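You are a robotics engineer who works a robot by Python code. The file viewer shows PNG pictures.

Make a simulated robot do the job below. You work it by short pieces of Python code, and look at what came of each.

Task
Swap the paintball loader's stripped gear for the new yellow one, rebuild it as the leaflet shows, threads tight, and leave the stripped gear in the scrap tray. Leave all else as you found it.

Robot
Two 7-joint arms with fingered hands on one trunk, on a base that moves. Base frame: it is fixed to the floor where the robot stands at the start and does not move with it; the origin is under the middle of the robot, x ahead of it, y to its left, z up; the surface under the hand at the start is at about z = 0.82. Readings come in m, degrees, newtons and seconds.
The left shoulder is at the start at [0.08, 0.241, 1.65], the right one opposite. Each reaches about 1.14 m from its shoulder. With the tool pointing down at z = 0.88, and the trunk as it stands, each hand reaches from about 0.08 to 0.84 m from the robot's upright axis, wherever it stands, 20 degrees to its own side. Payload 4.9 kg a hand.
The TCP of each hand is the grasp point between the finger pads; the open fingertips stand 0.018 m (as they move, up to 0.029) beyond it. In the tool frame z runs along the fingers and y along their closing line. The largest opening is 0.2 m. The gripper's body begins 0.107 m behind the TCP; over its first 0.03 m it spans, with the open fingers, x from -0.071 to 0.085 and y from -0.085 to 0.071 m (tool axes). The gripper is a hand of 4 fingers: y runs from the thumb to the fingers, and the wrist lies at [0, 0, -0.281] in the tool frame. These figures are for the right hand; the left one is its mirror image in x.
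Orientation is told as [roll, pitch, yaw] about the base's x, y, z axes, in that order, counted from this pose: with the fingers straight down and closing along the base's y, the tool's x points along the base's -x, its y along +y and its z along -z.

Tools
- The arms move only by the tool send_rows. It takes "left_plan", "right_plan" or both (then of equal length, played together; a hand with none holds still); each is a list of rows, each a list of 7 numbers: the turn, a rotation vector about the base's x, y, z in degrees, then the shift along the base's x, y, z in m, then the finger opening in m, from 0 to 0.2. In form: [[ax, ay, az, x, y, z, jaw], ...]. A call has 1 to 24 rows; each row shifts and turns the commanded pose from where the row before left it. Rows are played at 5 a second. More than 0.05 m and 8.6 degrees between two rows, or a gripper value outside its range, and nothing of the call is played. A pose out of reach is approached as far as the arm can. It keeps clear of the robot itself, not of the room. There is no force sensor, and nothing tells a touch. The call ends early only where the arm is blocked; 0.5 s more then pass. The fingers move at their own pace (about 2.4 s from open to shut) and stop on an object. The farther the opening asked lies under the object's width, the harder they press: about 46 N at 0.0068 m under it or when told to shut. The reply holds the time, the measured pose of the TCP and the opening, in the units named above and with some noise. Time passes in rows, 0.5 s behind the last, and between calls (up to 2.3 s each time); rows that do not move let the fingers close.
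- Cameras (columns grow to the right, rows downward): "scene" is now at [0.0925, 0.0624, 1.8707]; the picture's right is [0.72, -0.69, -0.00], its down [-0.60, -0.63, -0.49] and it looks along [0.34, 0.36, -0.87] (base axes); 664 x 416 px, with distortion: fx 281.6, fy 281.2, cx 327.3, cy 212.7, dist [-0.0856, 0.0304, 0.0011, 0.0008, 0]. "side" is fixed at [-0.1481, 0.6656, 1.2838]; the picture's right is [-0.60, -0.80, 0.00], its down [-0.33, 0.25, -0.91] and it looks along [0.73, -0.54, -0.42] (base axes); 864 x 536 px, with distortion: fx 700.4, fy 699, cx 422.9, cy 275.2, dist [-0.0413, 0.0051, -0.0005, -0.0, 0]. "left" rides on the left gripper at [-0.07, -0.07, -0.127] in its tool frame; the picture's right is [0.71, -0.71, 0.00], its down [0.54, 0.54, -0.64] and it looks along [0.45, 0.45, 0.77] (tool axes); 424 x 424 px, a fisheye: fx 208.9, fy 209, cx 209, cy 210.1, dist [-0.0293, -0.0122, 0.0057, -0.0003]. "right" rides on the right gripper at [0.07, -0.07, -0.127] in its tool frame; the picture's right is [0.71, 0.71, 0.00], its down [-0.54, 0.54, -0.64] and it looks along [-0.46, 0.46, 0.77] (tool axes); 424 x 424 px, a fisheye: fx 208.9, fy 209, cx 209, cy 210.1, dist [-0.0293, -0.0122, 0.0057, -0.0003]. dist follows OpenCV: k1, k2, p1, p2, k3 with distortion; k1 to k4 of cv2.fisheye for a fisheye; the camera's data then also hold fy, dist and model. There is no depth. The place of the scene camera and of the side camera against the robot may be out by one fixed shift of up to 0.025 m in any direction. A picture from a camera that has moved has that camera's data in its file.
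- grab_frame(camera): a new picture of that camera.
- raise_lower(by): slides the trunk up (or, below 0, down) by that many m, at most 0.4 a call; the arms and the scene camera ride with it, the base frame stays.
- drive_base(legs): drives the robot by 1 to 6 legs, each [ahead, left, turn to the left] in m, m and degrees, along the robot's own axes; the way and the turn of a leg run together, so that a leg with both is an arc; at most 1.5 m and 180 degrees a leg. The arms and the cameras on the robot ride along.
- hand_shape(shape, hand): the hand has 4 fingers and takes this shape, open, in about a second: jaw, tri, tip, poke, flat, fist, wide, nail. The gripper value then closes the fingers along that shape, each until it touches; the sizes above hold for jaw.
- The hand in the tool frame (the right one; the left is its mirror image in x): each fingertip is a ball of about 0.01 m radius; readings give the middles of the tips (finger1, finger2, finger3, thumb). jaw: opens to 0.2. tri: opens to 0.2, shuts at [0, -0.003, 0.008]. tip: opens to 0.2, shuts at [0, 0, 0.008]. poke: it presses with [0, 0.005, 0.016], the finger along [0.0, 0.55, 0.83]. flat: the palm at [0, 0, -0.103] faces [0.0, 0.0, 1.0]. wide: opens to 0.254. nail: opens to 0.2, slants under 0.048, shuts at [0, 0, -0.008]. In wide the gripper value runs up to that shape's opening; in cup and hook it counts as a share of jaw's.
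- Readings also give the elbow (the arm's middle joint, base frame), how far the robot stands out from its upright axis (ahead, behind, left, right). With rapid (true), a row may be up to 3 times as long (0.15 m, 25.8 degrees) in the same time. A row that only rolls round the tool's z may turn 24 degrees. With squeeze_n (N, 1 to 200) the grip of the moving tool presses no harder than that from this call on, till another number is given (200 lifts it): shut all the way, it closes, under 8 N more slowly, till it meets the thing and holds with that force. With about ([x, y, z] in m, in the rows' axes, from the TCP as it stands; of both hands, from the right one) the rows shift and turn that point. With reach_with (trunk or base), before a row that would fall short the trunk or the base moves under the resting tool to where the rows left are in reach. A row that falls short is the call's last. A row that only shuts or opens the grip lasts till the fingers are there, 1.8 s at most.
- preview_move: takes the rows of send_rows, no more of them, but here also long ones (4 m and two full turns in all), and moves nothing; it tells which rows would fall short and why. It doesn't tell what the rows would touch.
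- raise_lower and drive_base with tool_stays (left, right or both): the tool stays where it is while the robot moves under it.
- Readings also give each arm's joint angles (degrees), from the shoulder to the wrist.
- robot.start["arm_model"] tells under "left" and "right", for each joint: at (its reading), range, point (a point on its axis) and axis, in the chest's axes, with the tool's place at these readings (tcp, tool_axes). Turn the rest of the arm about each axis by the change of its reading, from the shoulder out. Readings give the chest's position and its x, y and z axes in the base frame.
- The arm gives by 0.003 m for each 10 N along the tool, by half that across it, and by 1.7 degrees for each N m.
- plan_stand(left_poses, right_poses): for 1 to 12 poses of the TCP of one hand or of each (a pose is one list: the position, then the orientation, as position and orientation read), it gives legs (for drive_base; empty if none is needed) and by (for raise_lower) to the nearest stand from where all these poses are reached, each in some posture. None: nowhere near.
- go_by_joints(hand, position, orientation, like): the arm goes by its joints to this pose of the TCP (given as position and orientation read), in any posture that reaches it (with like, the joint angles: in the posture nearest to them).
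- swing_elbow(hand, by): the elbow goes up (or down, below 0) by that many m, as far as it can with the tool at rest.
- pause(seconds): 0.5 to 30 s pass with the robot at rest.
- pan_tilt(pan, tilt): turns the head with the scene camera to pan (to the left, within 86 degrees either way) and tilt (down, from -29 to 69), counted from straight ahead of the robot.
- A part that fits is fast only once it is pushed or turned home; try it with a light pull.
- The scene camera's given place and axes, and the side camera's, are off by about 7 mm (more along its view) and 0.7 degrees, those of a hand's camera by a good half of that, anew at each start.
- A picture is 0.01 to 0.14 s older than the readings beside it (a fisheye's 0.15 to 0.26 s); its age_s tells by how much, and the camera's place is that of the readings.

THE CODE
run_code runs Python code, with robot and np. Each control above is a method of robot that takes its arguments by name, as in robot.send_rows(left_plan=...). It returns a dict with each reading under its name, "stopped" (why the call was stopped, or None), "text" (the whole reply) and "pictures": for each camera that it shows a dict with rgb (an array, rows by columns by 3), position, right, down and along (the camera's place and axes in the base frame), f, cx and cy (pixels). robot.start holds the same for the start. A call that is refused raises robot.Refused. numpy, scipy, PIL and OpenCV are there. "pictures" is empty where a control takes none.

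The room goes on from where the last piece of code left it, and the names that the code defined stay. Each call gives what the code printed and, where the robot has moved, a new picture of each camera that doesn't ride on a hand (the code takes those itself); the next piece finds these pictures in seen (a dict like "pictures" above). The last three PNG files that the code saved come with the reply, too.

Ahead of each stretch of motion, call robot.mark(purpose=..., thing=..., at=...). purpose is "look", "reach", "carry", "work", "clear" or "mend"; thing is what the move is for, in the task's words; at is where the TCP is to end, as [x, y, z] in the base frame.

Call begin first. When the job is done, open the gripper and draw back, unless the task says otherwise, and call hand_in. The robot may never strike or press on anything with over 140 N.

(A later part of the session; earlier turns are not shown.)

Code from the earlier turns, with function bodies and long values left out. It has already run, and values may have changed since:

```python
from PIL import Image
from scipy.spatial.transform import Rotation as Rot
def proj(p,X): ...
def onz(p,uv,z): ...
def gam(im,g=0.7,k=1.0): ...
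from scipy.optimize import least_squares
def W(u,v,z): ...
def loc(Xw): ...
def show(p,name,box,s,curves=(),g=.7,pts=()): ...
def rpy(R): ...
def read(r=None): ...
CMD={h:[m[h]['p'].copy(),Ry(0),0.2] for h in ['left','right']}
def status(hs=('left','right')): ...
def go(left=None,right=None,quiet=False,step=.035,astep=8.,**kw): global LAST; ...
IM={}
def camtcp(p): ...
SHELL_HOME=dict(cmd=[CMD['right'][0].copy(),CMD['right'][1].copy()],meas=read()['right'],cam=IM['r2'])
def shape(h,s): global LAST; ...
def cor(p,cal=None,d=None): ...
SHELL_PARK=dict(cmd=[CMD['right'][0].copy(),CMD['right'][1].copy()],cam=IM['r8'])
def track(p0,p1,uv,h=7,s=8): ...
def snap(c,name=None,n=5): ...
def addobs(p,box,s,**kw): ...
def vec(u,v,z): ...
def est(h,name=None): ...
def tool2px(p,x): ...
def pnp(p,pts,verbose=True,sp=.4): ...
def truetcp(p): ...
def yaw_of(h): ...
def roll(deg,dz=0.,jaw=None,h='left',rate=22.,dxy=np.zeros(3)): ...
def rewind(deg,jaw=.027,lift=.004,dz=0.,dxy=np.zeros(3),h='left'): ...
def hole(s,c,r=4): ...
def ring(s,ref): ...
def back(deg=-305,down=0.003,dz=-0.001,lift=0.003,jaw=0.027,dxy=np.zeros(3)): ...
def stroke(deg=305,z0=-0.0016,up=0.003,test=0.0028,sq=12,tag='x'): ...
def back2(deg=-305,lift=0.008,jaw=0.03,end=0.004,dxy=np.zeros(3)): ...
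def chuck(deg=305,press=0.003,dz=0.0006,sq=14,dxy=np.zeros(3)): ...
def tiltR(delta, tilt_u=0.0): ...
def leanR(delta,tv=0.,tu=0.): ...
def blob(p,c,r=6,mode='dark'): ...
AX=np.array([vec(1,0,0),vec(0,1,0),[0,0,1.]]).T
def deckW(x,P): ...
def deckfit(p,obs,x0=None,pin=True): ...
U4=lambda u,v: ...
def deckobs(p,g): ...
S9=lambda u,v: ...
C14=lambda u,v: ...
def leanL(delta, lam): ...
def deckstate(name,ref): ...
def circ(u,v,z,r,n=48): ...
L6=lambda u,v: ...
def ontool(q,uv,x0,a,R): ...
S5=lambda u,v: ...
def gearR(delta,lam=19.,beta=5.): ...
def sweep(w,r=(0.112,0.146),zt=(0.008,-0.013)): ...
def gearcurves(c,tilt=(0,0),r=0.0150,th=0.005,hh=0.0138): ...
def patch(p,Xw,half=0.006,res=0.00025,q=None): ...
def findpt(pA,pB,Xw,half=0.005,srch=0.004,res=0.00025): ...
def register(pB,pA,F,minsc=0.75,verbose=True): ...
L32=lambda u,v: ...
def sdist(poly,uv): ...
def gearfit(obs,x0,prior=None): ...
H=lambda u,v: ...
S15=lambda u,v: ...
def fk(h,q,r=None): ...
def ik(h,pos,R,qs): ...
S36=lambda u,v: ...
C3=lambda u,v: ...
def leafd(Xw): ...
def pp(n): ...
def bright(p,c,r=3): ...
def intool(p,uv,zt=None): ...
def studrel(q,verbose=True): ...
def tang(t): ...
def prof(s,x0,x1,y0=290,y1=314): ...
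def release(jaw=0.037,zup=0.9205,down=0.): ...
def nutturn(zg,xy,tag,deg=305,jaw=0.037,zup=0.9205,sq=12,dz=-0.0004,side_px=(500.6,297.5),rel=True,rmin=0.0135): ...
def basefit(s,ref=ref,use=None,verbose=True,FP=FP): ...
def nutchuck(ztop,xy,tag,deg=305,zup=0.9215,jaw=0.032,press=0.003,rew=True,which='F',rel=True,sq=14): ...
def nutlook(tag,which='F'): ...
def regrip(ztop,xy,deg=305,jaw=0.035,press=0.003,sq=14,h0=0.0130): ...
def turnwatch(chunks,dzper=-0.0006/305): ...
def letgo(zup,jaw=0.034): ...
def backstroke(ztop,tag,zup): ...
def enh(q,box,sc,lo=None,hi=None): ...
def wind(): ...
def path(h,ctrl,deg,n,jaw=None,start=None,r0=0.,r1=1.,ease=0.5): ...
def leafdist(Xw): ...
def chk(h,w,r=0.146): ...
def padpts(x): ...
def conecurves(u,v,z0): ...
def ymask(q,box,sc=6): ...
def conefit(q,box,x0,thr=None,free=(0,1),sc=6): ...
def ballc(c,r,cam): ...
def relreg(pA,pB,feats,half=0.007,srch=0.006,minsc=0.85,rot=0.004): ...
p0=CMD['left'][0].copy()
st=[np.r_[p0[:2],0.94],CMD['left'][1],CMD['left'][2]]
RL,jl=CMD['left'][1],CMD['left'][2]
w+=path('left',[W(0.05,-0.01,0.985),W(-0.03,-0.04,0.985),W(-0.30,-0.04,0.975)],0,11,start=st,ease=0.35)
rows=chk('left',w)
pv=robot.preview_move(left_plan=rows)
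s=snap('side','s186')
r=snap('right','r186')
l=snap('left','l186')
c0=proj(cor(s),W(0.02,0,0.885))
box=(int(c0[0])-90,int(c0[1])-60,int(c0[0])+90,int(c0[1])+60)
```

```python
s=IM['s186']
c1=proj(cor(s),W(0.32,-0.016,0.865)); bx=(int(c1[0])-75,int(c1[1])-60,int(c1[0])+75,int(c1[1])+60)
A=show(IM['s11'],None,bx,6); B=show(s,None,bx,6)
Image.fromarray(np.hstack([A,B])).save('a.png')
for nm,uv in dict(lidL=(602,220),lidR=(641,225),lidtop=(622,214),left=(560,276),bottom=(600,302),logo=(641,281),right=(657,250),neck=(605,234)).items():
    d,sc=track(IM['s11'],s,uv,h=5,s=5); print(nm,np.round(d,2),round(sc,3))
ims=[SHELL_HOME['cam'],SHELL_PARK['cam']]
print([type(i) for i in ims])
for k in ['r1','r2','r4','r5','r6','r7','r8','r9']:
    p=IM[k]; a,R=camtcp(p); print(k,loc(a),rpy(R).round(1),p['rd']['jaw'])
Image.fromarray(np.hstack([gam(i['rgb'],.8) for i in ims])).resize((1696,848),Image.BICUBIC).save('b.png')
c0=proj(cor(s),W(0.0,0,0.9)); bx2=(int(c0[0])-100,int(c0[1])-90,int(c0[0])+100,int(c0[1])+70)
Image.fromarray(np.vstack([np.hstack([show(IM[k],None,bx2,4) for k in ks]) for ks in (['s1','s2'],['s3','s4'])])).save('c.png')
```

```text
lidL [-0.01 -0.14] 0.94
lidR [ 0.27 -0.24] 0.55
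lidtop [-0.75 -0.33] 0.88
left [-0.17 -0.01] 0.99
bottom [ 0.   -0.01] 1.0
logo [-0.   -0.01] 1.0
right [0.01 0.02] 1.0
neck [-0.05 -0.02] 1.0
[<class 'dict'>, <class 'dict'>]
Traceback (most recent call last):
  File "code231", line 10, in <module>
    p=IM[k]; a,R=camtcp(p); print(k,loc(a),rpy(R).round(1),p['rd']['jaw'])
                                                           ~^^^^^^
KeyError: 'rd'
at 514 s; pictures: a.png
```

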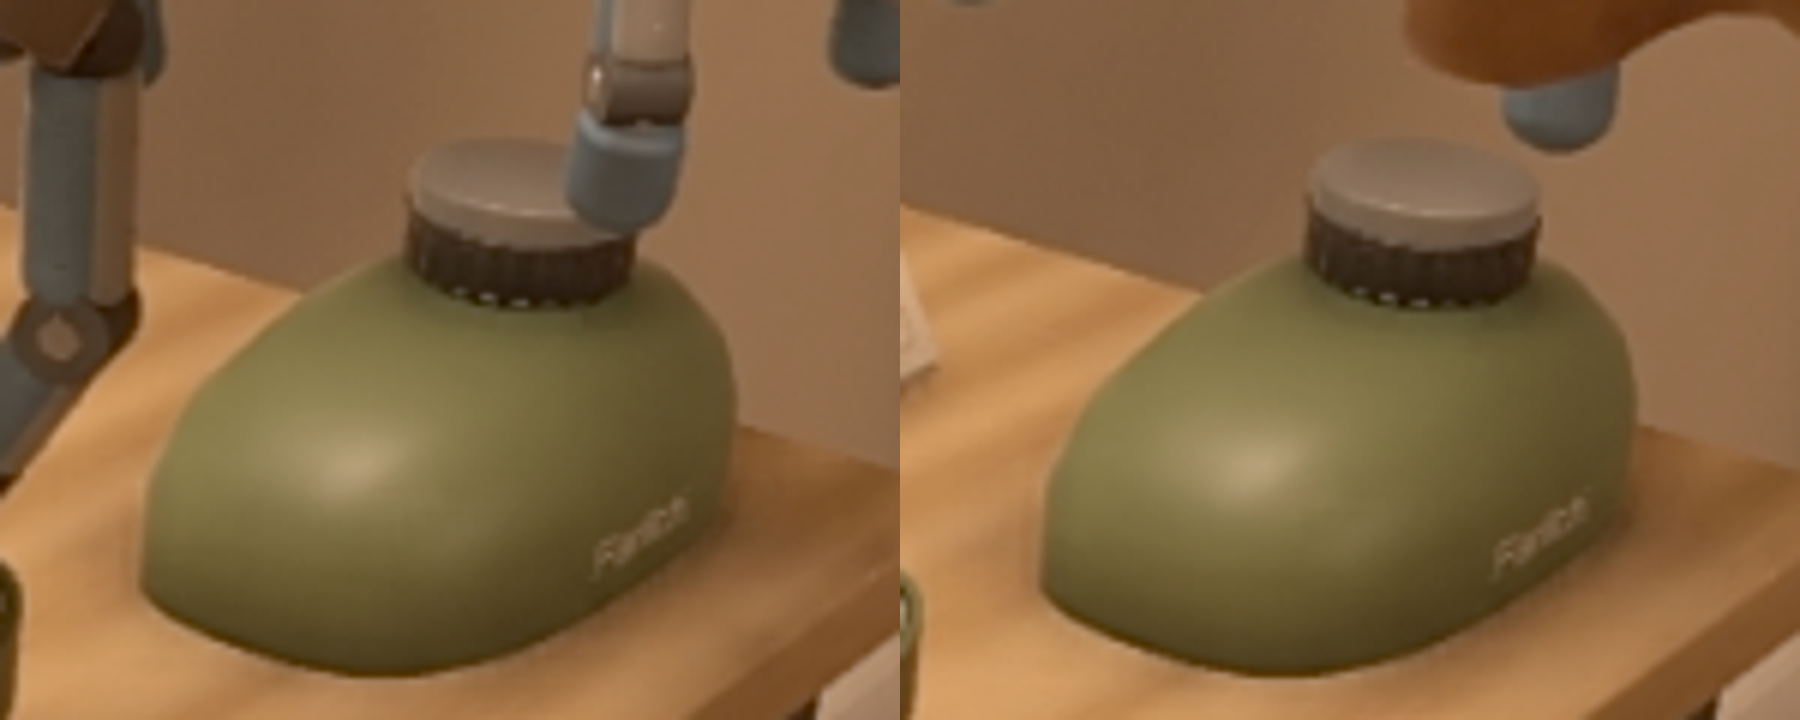

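```python
for k in ['r1','r2','r4','r5','r6','r7','r8','r9']:
    p=IM[k]; a,R=camtcp(p); print(k,loc(a),rpy(R).round(1),p.get('rd',{}).get('jaw'))
for i in ims: a,R=camtcp(i); print(loc(a),rpy(R).round(1))
Image.fromarray(np.hstack([gam(i['rgb'],.8) for i in ims])).resize((1696,848),Image.BICUBIC).save('b.png')
c0=proj(cor(s),W(0.0,0,0.9)); bx2=(int(c0[0])-100,int(c0[1])-90,int(c0[0])+100,int(c0[1])+70)
Image.fromarray(np.vstack([np.hstack([show(IM[k],None,bx2,4) for k in ks]) for ks in (['s1','s2'],['s3','s4'])])).save('c.png')
```

```text
r1 [ 0.0023 -0.0021  1.0124] [ -0.1  -0.1 -34.6] None
r2 [ 0.0008 -0.0016  0.9106] [ -0.1  -0.1 -34.8] None
r4 [ 0.0008 -0.0011  0.9098] [ -0.1  -0.2 -34.4] None
r5 [ 0.0008 -0.0011  0.9097] [ -0.1  -0.2 -34.5] None
r6 [ 0.0011 -0.0021  0.9206] [  0.   -0.  -34.6] None
r7 [ 0.0009 -0.0009  0.9863] [  0.   -0.  -34.5] None
r8 [ 0.3216 -0.016   0.8435] [ -0.1  -0.1 -34.5] None
r9 [ 0.3241 -0.0148  0.9604] [  0.   -0.  -34.5] None
[ 0.0008 -0.0016  0.9106] [ -0.1  -0.1 -34.8]
[ 0.3216 -0.016   0.8435] [ -0.1  -0.1 -34.5]
at 514 s; pictures: b.png, c.png
```

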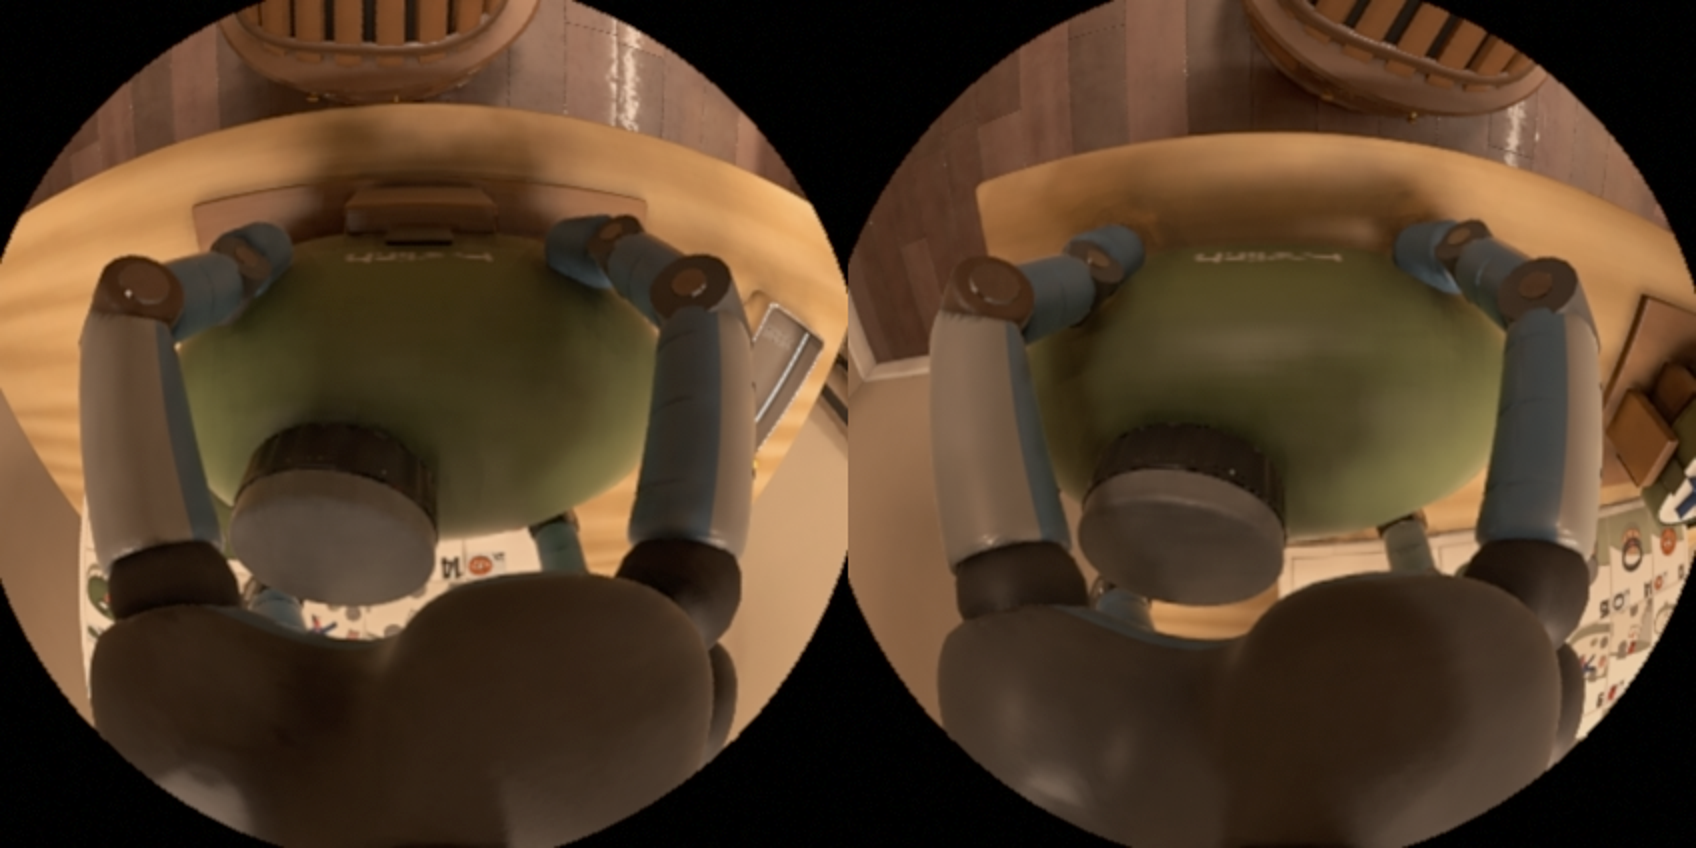

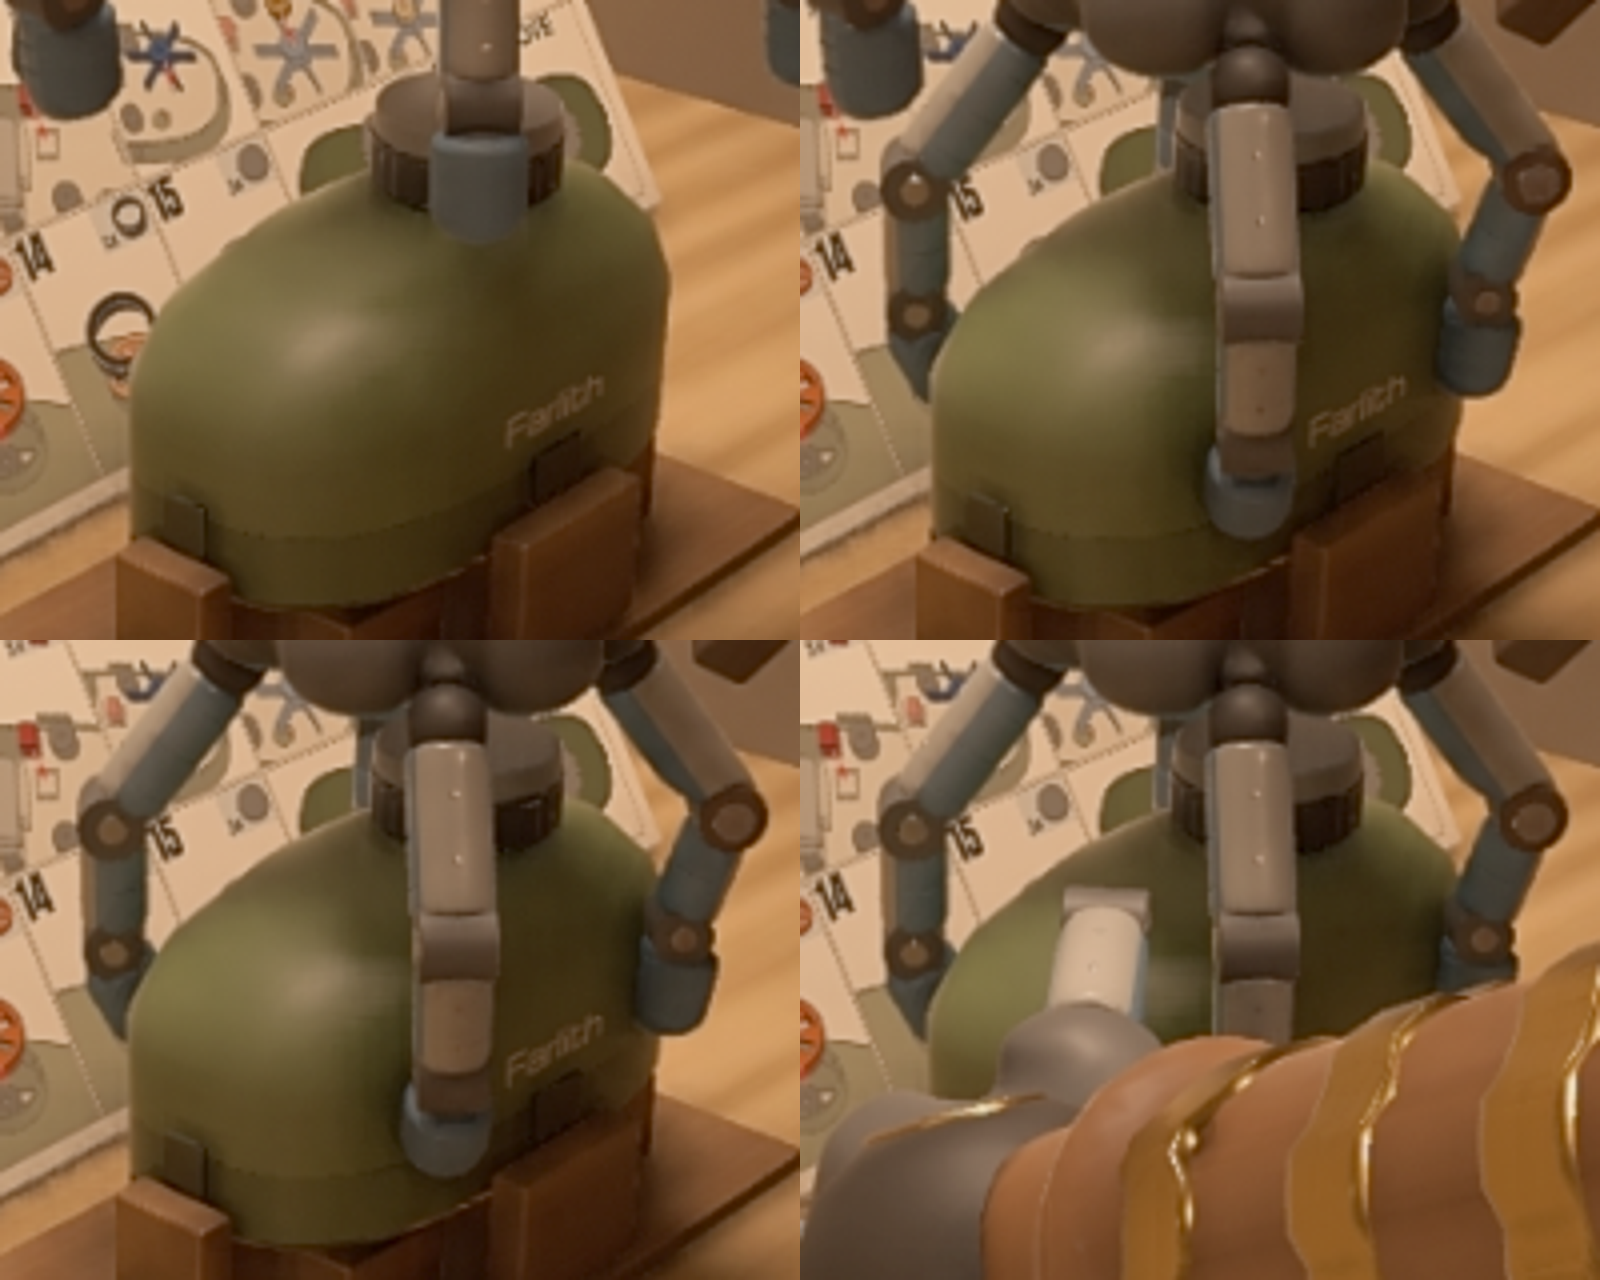

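```python
pk,Rk=SHELL_PARK['cmd']
robot.mark(purpose='reach',thing='top shell',at=[float(a) for a in pk])
w=path('right',[pk],0,7,jaw=0.172,ease=0.6,r1=0.7)
rows=chk('right',w,r=0.11)
go(right=w)
r=snap('right','r187'); s=snap('side','s187')
a,R=camtcp(r); print(loc(a),rpy(R).round(2)); a8,R8=camtcp(IM['r8']); print(loc(a8),rpy(R8).round(2))
Image.fromarray(np.hstack([gam(IM['r8']['rgb'],.8),gam(r['rgb'],.8)])).resize((1696,848),Image.BICUBIC).save('b.png')
for nm,uv in dict(logoL=(180,129),logoM=(210,128),logoR=(240,129),lidL=(118,255),lidR=(217,262),lidF=(165,235),lidB=(170,301),neckF=(160,213),corner=(66,93)).items():
    print(nm,[ (np.round(d,2),round(sc,2)) for d,sc in (track(IM['r8'],r,uv,h=6,s=7),track(IM['r2'],IM['r8'],uv,h=6,s=7))])
```

```text
rows 7 max step 0.026 deg 0.0
leaf clearance [np.float64(0.119), np.float64(0.108), np.float64(0.096), np.float64(0.083), np.float64(0.07), np.float64(0.06), np.float64(0.054)]
right t 515.6 loc [ 0.3218 -0.0164  0.8434] rpy [ -0.1   0.  -34.4] jaw 0.1695 meas-cmd mm [-1.1 -2.   1.4] deg [-0.1  0.1  0.2] q [-20.  -4.   9.  89.   1. -85. -44.] chest z 1.6489
[ 0.3228 -0.0165  0.8435] [ -0.11   0.07 -34.41]
[ 0.3216 -0.016   0.8435] [ -0.1   -0.06 -34.52]
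logoL [(array([ 1.51, -4.84]), 0.91), (array([ 0.77, -0.02]), 0.99)]
logoM [(array([ 0.57, -5.01]), 0.9), (array([0.76, 0.02]), 0.9)]
logoR [(array([-0.23, -4.47]), 0.99), (array([0.68, 0.11]), 0.96)]
Traceback (most recent call last):
  File "code233", line 10, in <module>
    print(nm,[ (np.round(d,2),round(sc,2)) for d,sc in (track(IM['r8'],r,uv,h=6,s=7),track(IM['r2'],IM['r8'],uv,h=6,s=7))])
                ~~~~~~~~^^^^^
TypeError: unsupported operand type(s) for *: 'NoneType' and 'float'
at 516 s; pictures: scene, side, b.png
```

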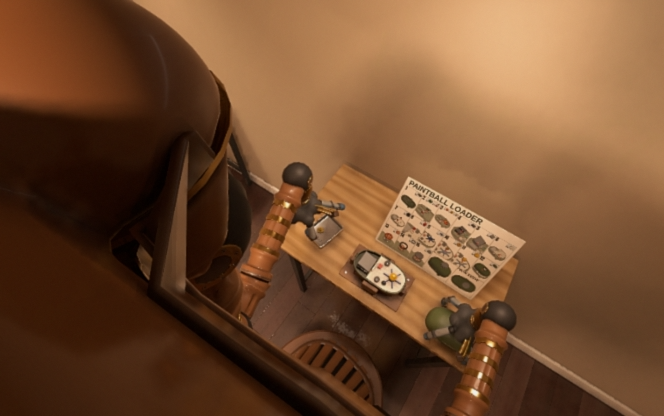

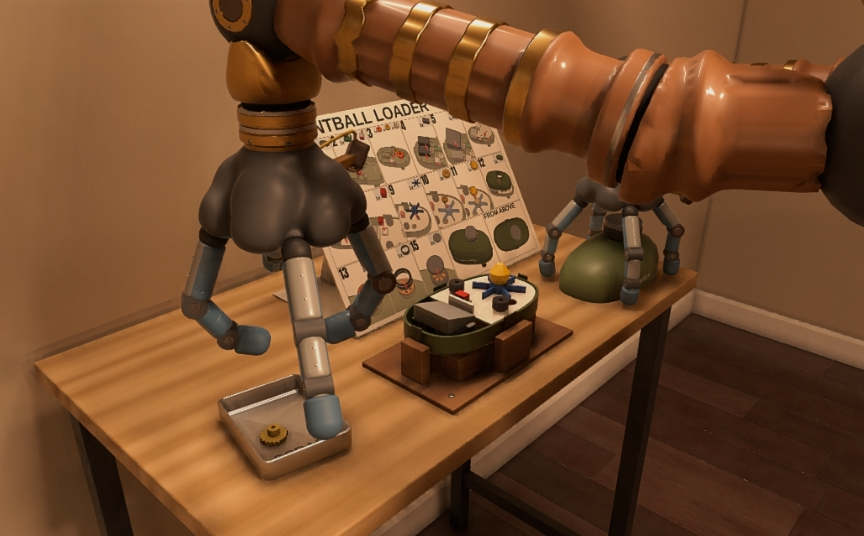

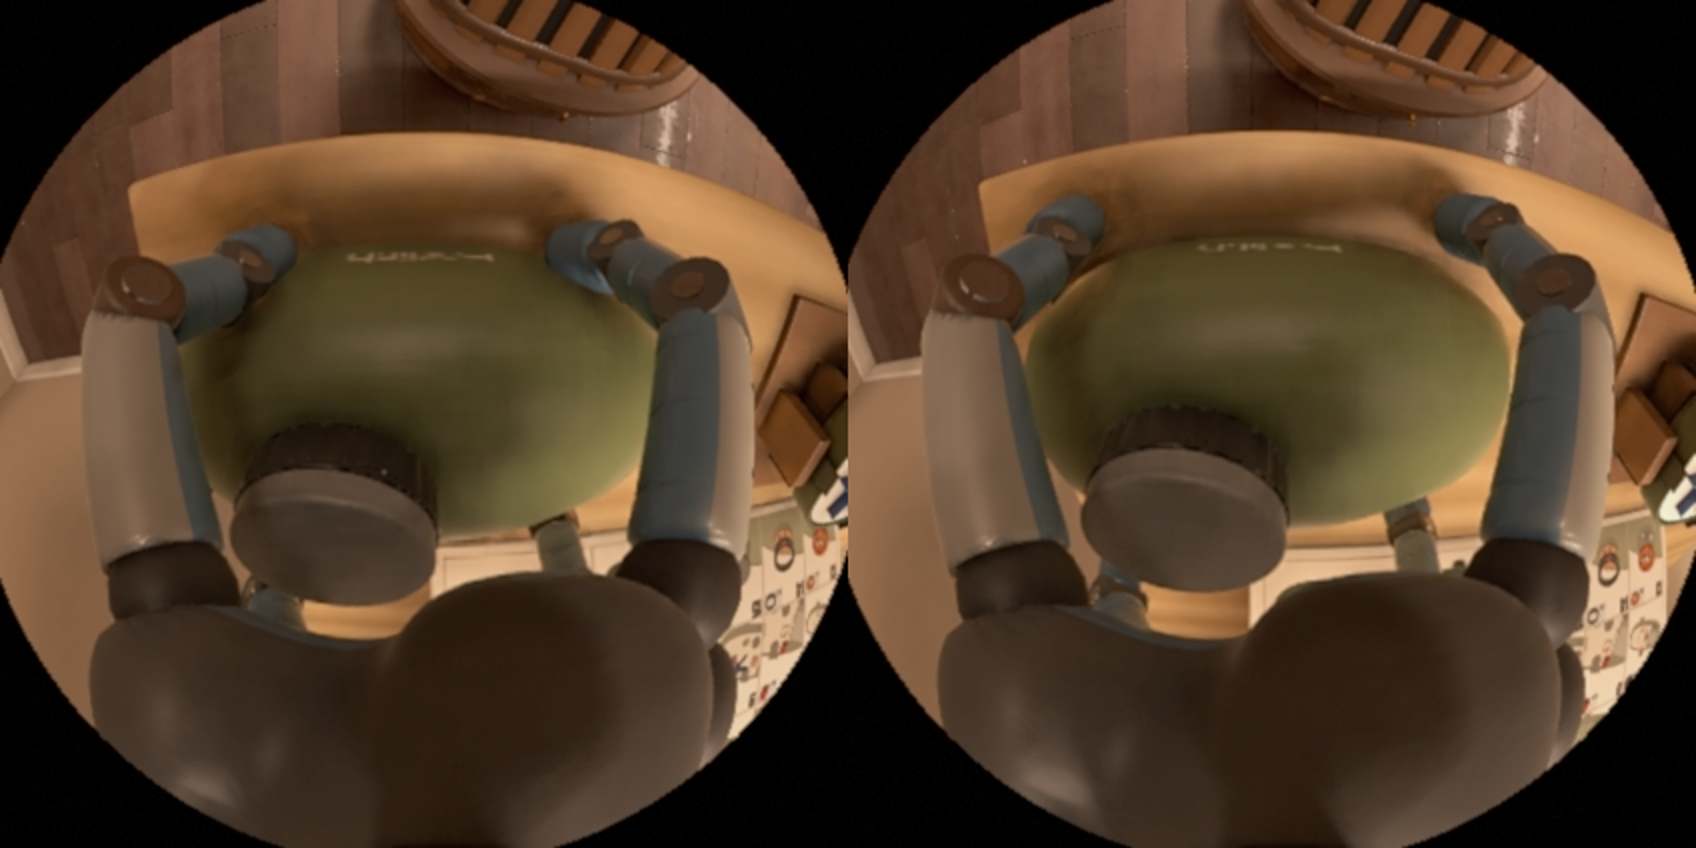

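```python
c1=proj(cor(s),W(0.32,-0.016,0.865)); bx=(int(c1[0])-75,int(c1[1])-60,int(c1[0])+75,int(c1[1])+60)
Image.fromarray(np.hstack([show(IM[k],None,bx,4) for k in ['s8','s9','s187']])).save('a.png')
for nm,uv in dict(left=(560,276),bottom=(600,302),bl=(562,293),logo=(643,279),neck=(605,234)).items():
    print(nm,track(IM['s8'],IM['s187'],uv,h=4,s=6))
for nm,uv in dict(logoL=(180,129),logoM=(210,128),logoR=(240,129),lidL=(118,255),lidR=(217,262),lidF=(165,235),lidB=(170,301),neckF=(160,213),corner=(66,93),tbl=(210,66)).items():
    print(nm,track(IM['r8'],r,uv,h=6,s=14),track(IM['r2'],IM['r8'],uv,h=6,s=7))
bb=(100,90,330,320)
Image.fromarray(np.hstack([show(IM[k],None,bb,3.6,g=.6) for k in ['r2','r187']])).save('b.png')
```

```text
left (None, 0)
bottom ([0.12999999523162842, 1.9900000095367432], 0.97)
bl ([-0.5199999809265137, 1.0199999809265137], 0.98)
logo ([0.949999988079071, 1.7400000095367432], 0.97)
neck ([0.949999988079071, 1.8799999952316284], 0.92)
logoL ([1.5099999904632568, -4.840000152587891], 0.91) ([0.7699999809265137, -0.019999999552965164], 0.99)
logoM ([0.5699999928474426, -5.010000228881836], 0.9) ([0.7599999904632568, 0.019999999552965164], 0.9)
logoR ([-0.23000000417232513, -4.46999979019165], 0.99) ([0.6800000071525574, 0.10999999940395355], 0.96)
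lidL ([1.1699999570846558, -7.150000095367432], 0.94) ([5.349999904632568, 2.9000000953674316], 0.63)
lidR ([1.9800000190734863, -7.199999809265137], 0.93) ([0.25, -0.38999998569488525], 0.96)
lidF ([-0.2199999988079071, -10.680000305175781], 0.99) ([-1.649999976158142, -0.25999999046325684], 0.98)
lidB ([-4.010000228881836, -7.239999771118164], 0.99) ([5.150000095367432, -0.36000001430511475], 0.91)
neckF ([1.4500000476837158, -8.609999656677246], 0.9) ([0.5199999809265137, -0.10999999940395355], 0.82)
corner ([1.1200000047683716, -1.2300000190734863], 0.99) ([6.309999942779541, -0.9900000095367432], 0.86)
tbl ([1.7200000286102295, -0.8299999833106995], 1.0) (None, 0)
at 516 s; pictures: a.png, b.png
```

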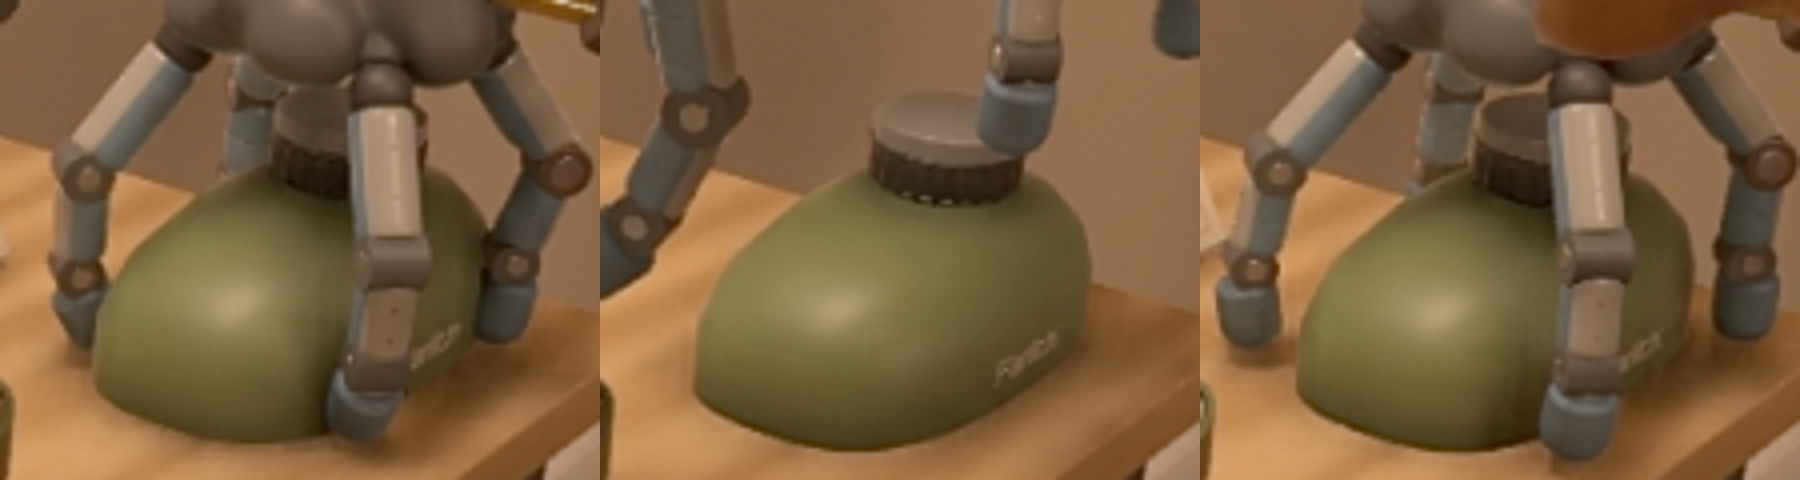

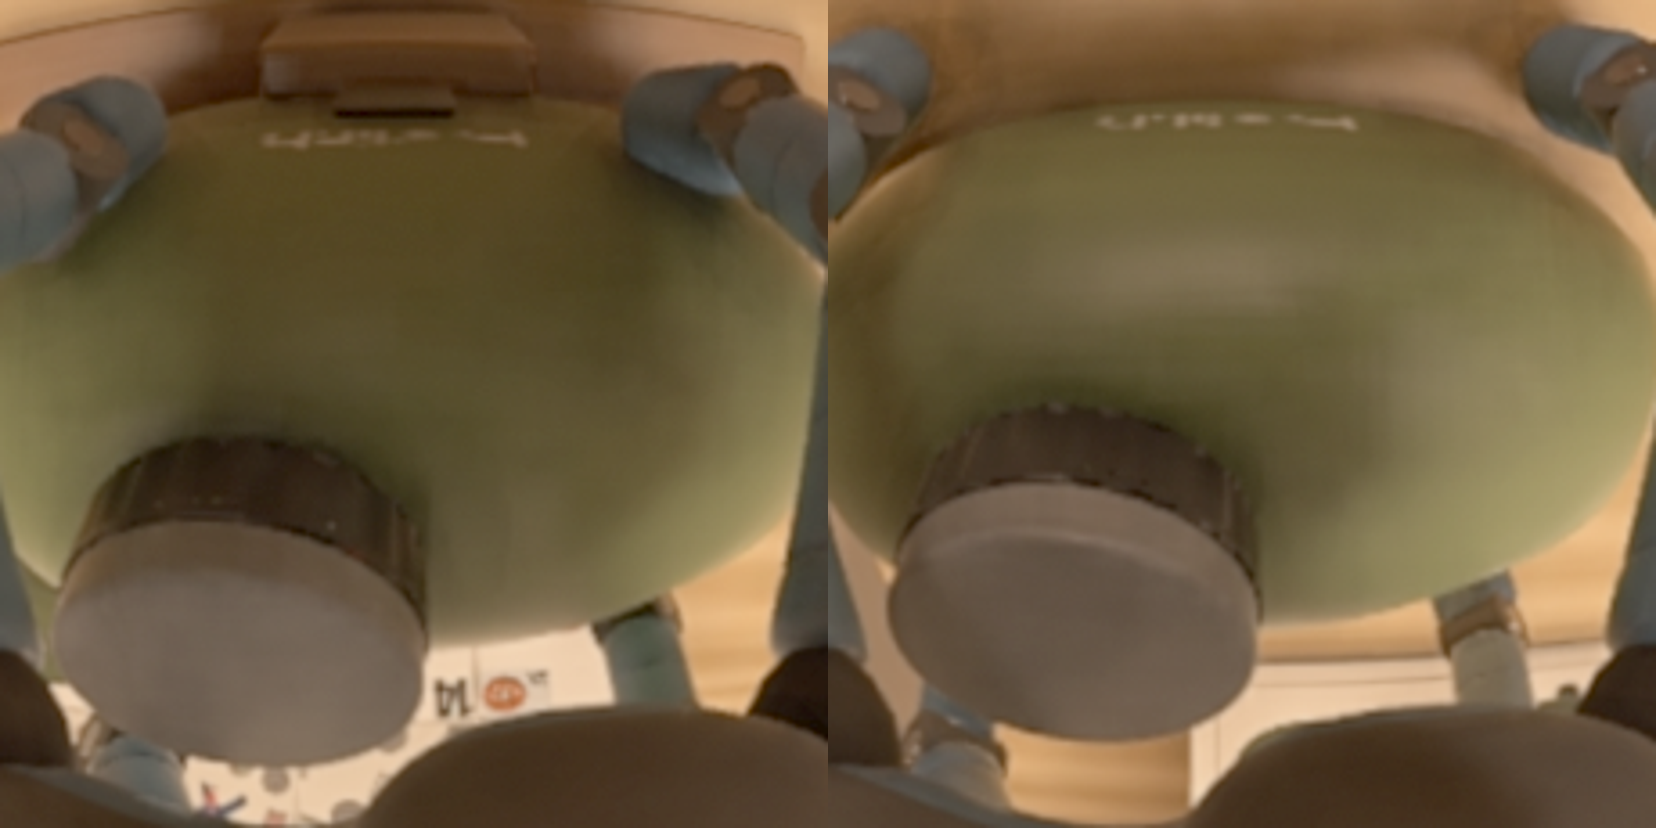

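```python
r2=dict(IM['r2']); r2.pop('d',None); C2=cor(r2)
SF=dict(logoL=((180,129),.902),logoM=((210,128),.902),logoR=((240,129),.902),lidR=((217,262),.975),lidF=((165,235),.970),neckF=((160,213),.957),lidB=((170,301),.978),lidL=((118,262),.975))
EDGE=dict(lidR=(1,0),lidF=(0,1),neckF=(0,1),lidB=(0,1),lidL=(1,0))
def shellfit(p,free=(0,1,2),ref=r2,s=14,verbose=True):
    obs=[]
    for k,(uv,z) in SF.items():
        d,sc=track(ref,p,uv,h=6,s=s)
        if d is not None and sc>0.85: obs.append((k,onz(C2,np.array(uv,float),z),np.array(uv)+np.array(d),np.array(EDGE.get(k,(1,1)),float)))
    c=W(0,0,.888)
    def full(x): y=np.zeros(6); y[list(free)]=x; return y
    def f(x):
        y=full(x); Rm=Rot.from_rotvec(AX@y[3:],degrees=True).as_matrix()
        return np.concatenate([(proj(C2,c+Rm@(X-c)+AX@y[:3]*1e-3)-uv)*w for k,X,uv,w in obs])
    q=least_squares(f,np.zeros(len(free)),loss='soft_l1',f_scale=.4); y=full(q.x)
    if verbose: print('shell in hand (mm,deg; u v z)',y.round(2),{o[0]:e.tolist() for o,e in zip(obs,q.fun.reshape(-1,2).round(1))})
    return y
print(AX.round(3))
for k in ['r5','r6','r7','r8','r187']:
    print(k); shellfit(IM[k]); shellfit(IM[k],free=(0,1,2,5))
```

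```text
[[ 0.181  0.983  0.   ]
 [-0.983  0.181  0.   ]
 [ 0.     0.     1.   ]]
r5
shell in hand (mm,deg; u v z) [-0.36  0.13 -0.23  0.    0.    0.  ] {'logoL': [-0.3, 0.1], 'logoM': [-0.3, -0.1], 'logoR': [-0.1, -0.2], 'lidR': [0.6, 0.0], 'lidF': [0.0, -0.0], 'neckF': [0.0, 0.2], 'lidB': [0.0, -0.0], 'lidL': [0.2, 0.0]}
shell in hand (mm,deg; u v z) [-0.15  0.22 -0.22  0.    0.   -0.36] {'logoL': [-0.1, 0.0], 'logoM': [-0.1, 0.0], 'logoR': [0.0, 0.1], 'lidR': [0.3, 0.0], 'lidF': [0.0, -0.1], 'neckF': [-0.0, 0.1], 'lidB': [0.0, -0.1], 'lidL': [-0.2, 0.0]}
r6
shell in hand (mm,deg; u v z) [-0.15 -0.31  0.28  0.    0.    0.  ] {'logoL': [-1.2, 0.5], 'logoR': [-0.5, -0.5], 'lidR': [0.5, 0.0], 'lidF': [-0.0, -0.0], 'neckF': [0.0, -0.2], 'lidB': [-0.0, 0.4], 'lidL': [0.4, 0.0]}
shell in hand (mm,deg; u v z) [ 0.1  -0.05  0.24  0.    0.   -0.76] {'logoL': [-0.5, 0.4], 'logoR': [0.1, 0.2], 'lidR': [0.3, 0.0], 'lidF': [0.0, -0.1], 'neckF': [0.0, -0.4], 'lidB': [-0.0, 0.2], 'lidL': [-0.1, 0.0]}
r7
shell in hand (mm,deg; u v z) [-0.46  0.05 -0.52  0.    0.    0.  ] {'logoL': [-0.5, 0.2], 'logoR': [-0.1, -0.4], 'lidR': [0.6, -0.0], 'lidF': [0.0, -0.2], 'neckF': [-0.0, 1.2], 'lidB': [-0.0, -0.1]}
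shell in hand (mm,deg; u v z) [ 0.01  0.03 -0.26  0.    0.   -0.73] {'logoL': [-0.2, -0.1], 'logoR': [0.2, -0.0], 'lidR': [-0.0, -0.0], 'lidF': [0.0, -0.3], 'neckF': [-0.0, 1.0], 'lidB': [-0.0, -0.1]}
r8
shell in hand (mm,deg; u v z) [-0.41  0.15 -0.36  0.    0.    0.  ] {'logoL': [-0.1, 0.0], 'logoM': [-0.2, 0.0], 'logoR': [-0.2, -0.0], 'lidR': [0.5, 0.0], 'lidF': [0.0, -0.0], 'lidB': [-0.0, 0.0]}
shell in hand (mm,deg; u v z) [-0.13  0.11 -0.19  0.    0.   -0.36] {'logoL': [-0.0, -0.1], 'logoM': [-0.0, 0.0], 'logoR': [-0.0, 0.1], 'lidR': [0.1, 0.0], 'lidF': [0.0, -0.1], 'lidB': [-0.0, 0.1]}
r187
shell in hand (mm,deg; u v z) [-1.15 -1.84 -5.61  0.    0.    0.  ] {'logoL': [0.2, -0.0], 'logoM': [0.4, 0.2], 'logoR': [0.1, -0.4], 'lidR': [-0.8, -0.0], 'lidF': [0.0, 0.2], 'lidB': [0.0, -0.1]}
shell in hand (mm,deg; u v z) [-1.55 -1.88 -5.77  0.    0.    0.49] {'logoL': [0.1, 0.1], 'logoM': [0.2, 0.1], 'logoR': [-0.0, -0.7], 'lidR': [-0.2, -0.0], 'lidF': [0.0, 0.2], 'lidB': [0.0, -0.1]}
at 516 s; pictures: none, as the robot has not moved
```

```python
m=read()['right']; tp=m['p']+m['tips']@m['R'].T
print([loc(a) for a in tp])
def ball(X,rad=0.011,cam=None):
    d=X-cor(cam)['position']; d/=np.linalg.norm(d); a=np.cross(d,[0,0,1]); a/=np.linalg.norm(a); b=np.cross(d,a); th=np.linspace(0,2*np.pi,40)
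    return X+rad*(np.cos(th)[:,None]*a+np.sin(th)[:,None]*b)
s=IM['s187']; bx=(530,170,690,315)
A=show(s,None,bx,6,curves=[ball(a,cam=s) for a in tp],pts=[np.r_[a[:2],0.8218] for a in tp])
mh=SHELL_HOME['meas']; a2,R2=camtcp(IM['r2']); tp2=a2+mh['tips']@R2.T
bx2=(390,210,550,355)
B=show(IM['s2'],None,bx2,6,curves=[ball(a,cam=s) for a in tp2],pts=[W(-.095,0,.888),W(0,-.055,.888)])
Image.fromarray(np.hstack([A,B])).save('a.png'); print([loc(a) for a in tp2])
```

```text
[array([ 0.254 , -0.0852,  0.8359]), array([0.255 , 0.0515, 0.8355]), array([0.3888, 0.0516, 0.8353]), array([ 0.3899, -0.0836,  0.8363])]
[array([-0.0522, -0.0572,  0.9026]), array([-0.0538,  0.0568,  0.9028]), array([0.0572, 0.0566, 0.9023]), array([ 0.0552, -0.0577,  0.9028])]
at 516 s; pictures: a.png
```

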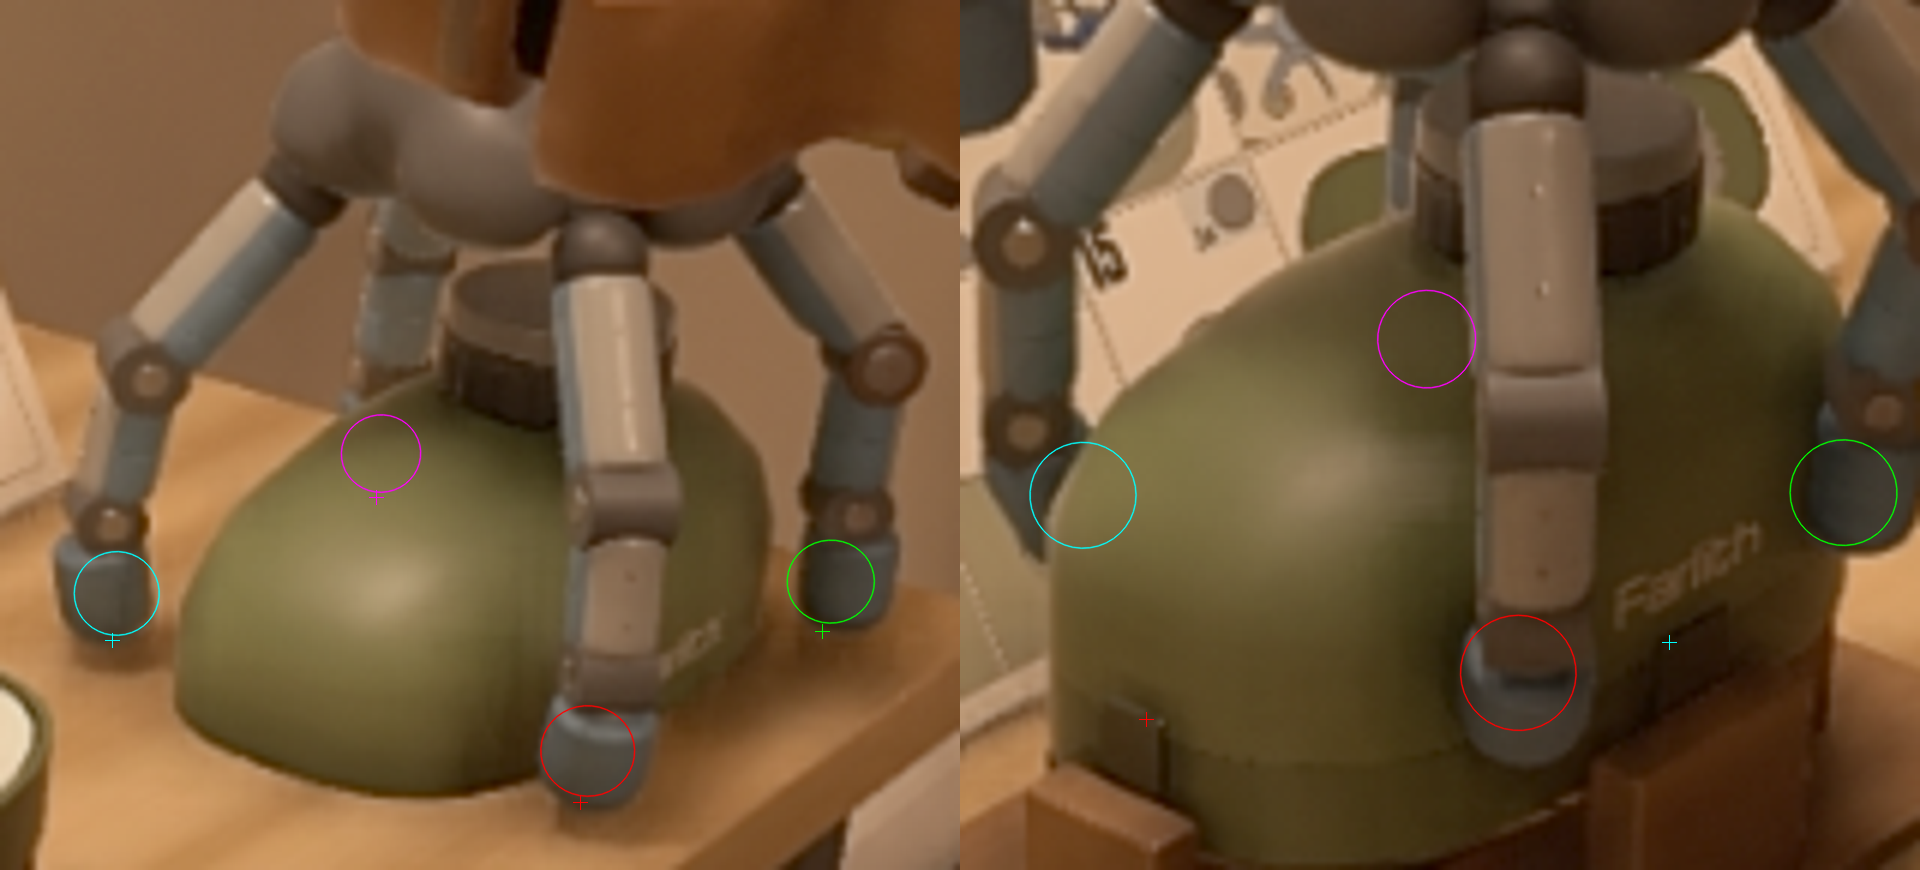

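```python
pg=CMD['right'][0]+vec(-0.0010,-0.0018,-0.001)
robot.mark(purpose='reach',thing='top shell',at=[float(a) for a in pg])
go(right=[(pg,None,0.15,2),(None,None,0.12,1)],squeeze_n=40)
print(read()['right']['tips'])
r=snap('right','r188'); s=snap('side','s188')
shellfit(r); shellfit(r,free=(0,1,2,5))
Image.fromarray(np.hstack([show(IM[k],None,bb,3.6,g=.6) for k in ['r2','r188']])).save('b.png')
Image.fromarray(show(s,None,bx,6)).save('a.png')
```

```text
right t 517.4 loc [ 0.321  -0.0186  0.8406] rpy [ -0.2  -0.1 -34.4] jaw 0.1375 meas-cmd mm [-1.4 -2.3 -0.4] deg [-0.2  0.   0.2] q [-20.  -4.   8.  89.   0. -85. -44.] chest z 1.6489
[[ 0.0775 -0.0032  0.009 ]
 [-0.0005  0.0762  0.0077]
 [-0.0798  0.0017  0.0085]
 [ 0.0003 -0.0801  0.0076]]
shell in hand (mm,deg; u v z) [ 2.59 -1.72 -2.37  0.    0.    0.  ] {'logoL': [0.3, -0.2], 'logoM': [0.3, 0.2], 'lidR': [-1.5, -0.0], 'lidF': [0.0, 0.3], 'neckF': [-0.0, -0.4], 'lidB': [-0.0, 0.1]}
shell in hand (mm,deg; u v z) [ 1.58 -1.87 -2.82  0.    0.    1.31] {'logoL': [0.1, 0.1], 'logoM': [-0.0, -0.1], 'lidR': [-0.0, -0.0], 'lidF': [0.0, 0.2], 'neckF': [0.0, -0.2], 'lidB': [0.0, -0.0]}
at 517 s; pictures: scene, side, b.png, a.png
```

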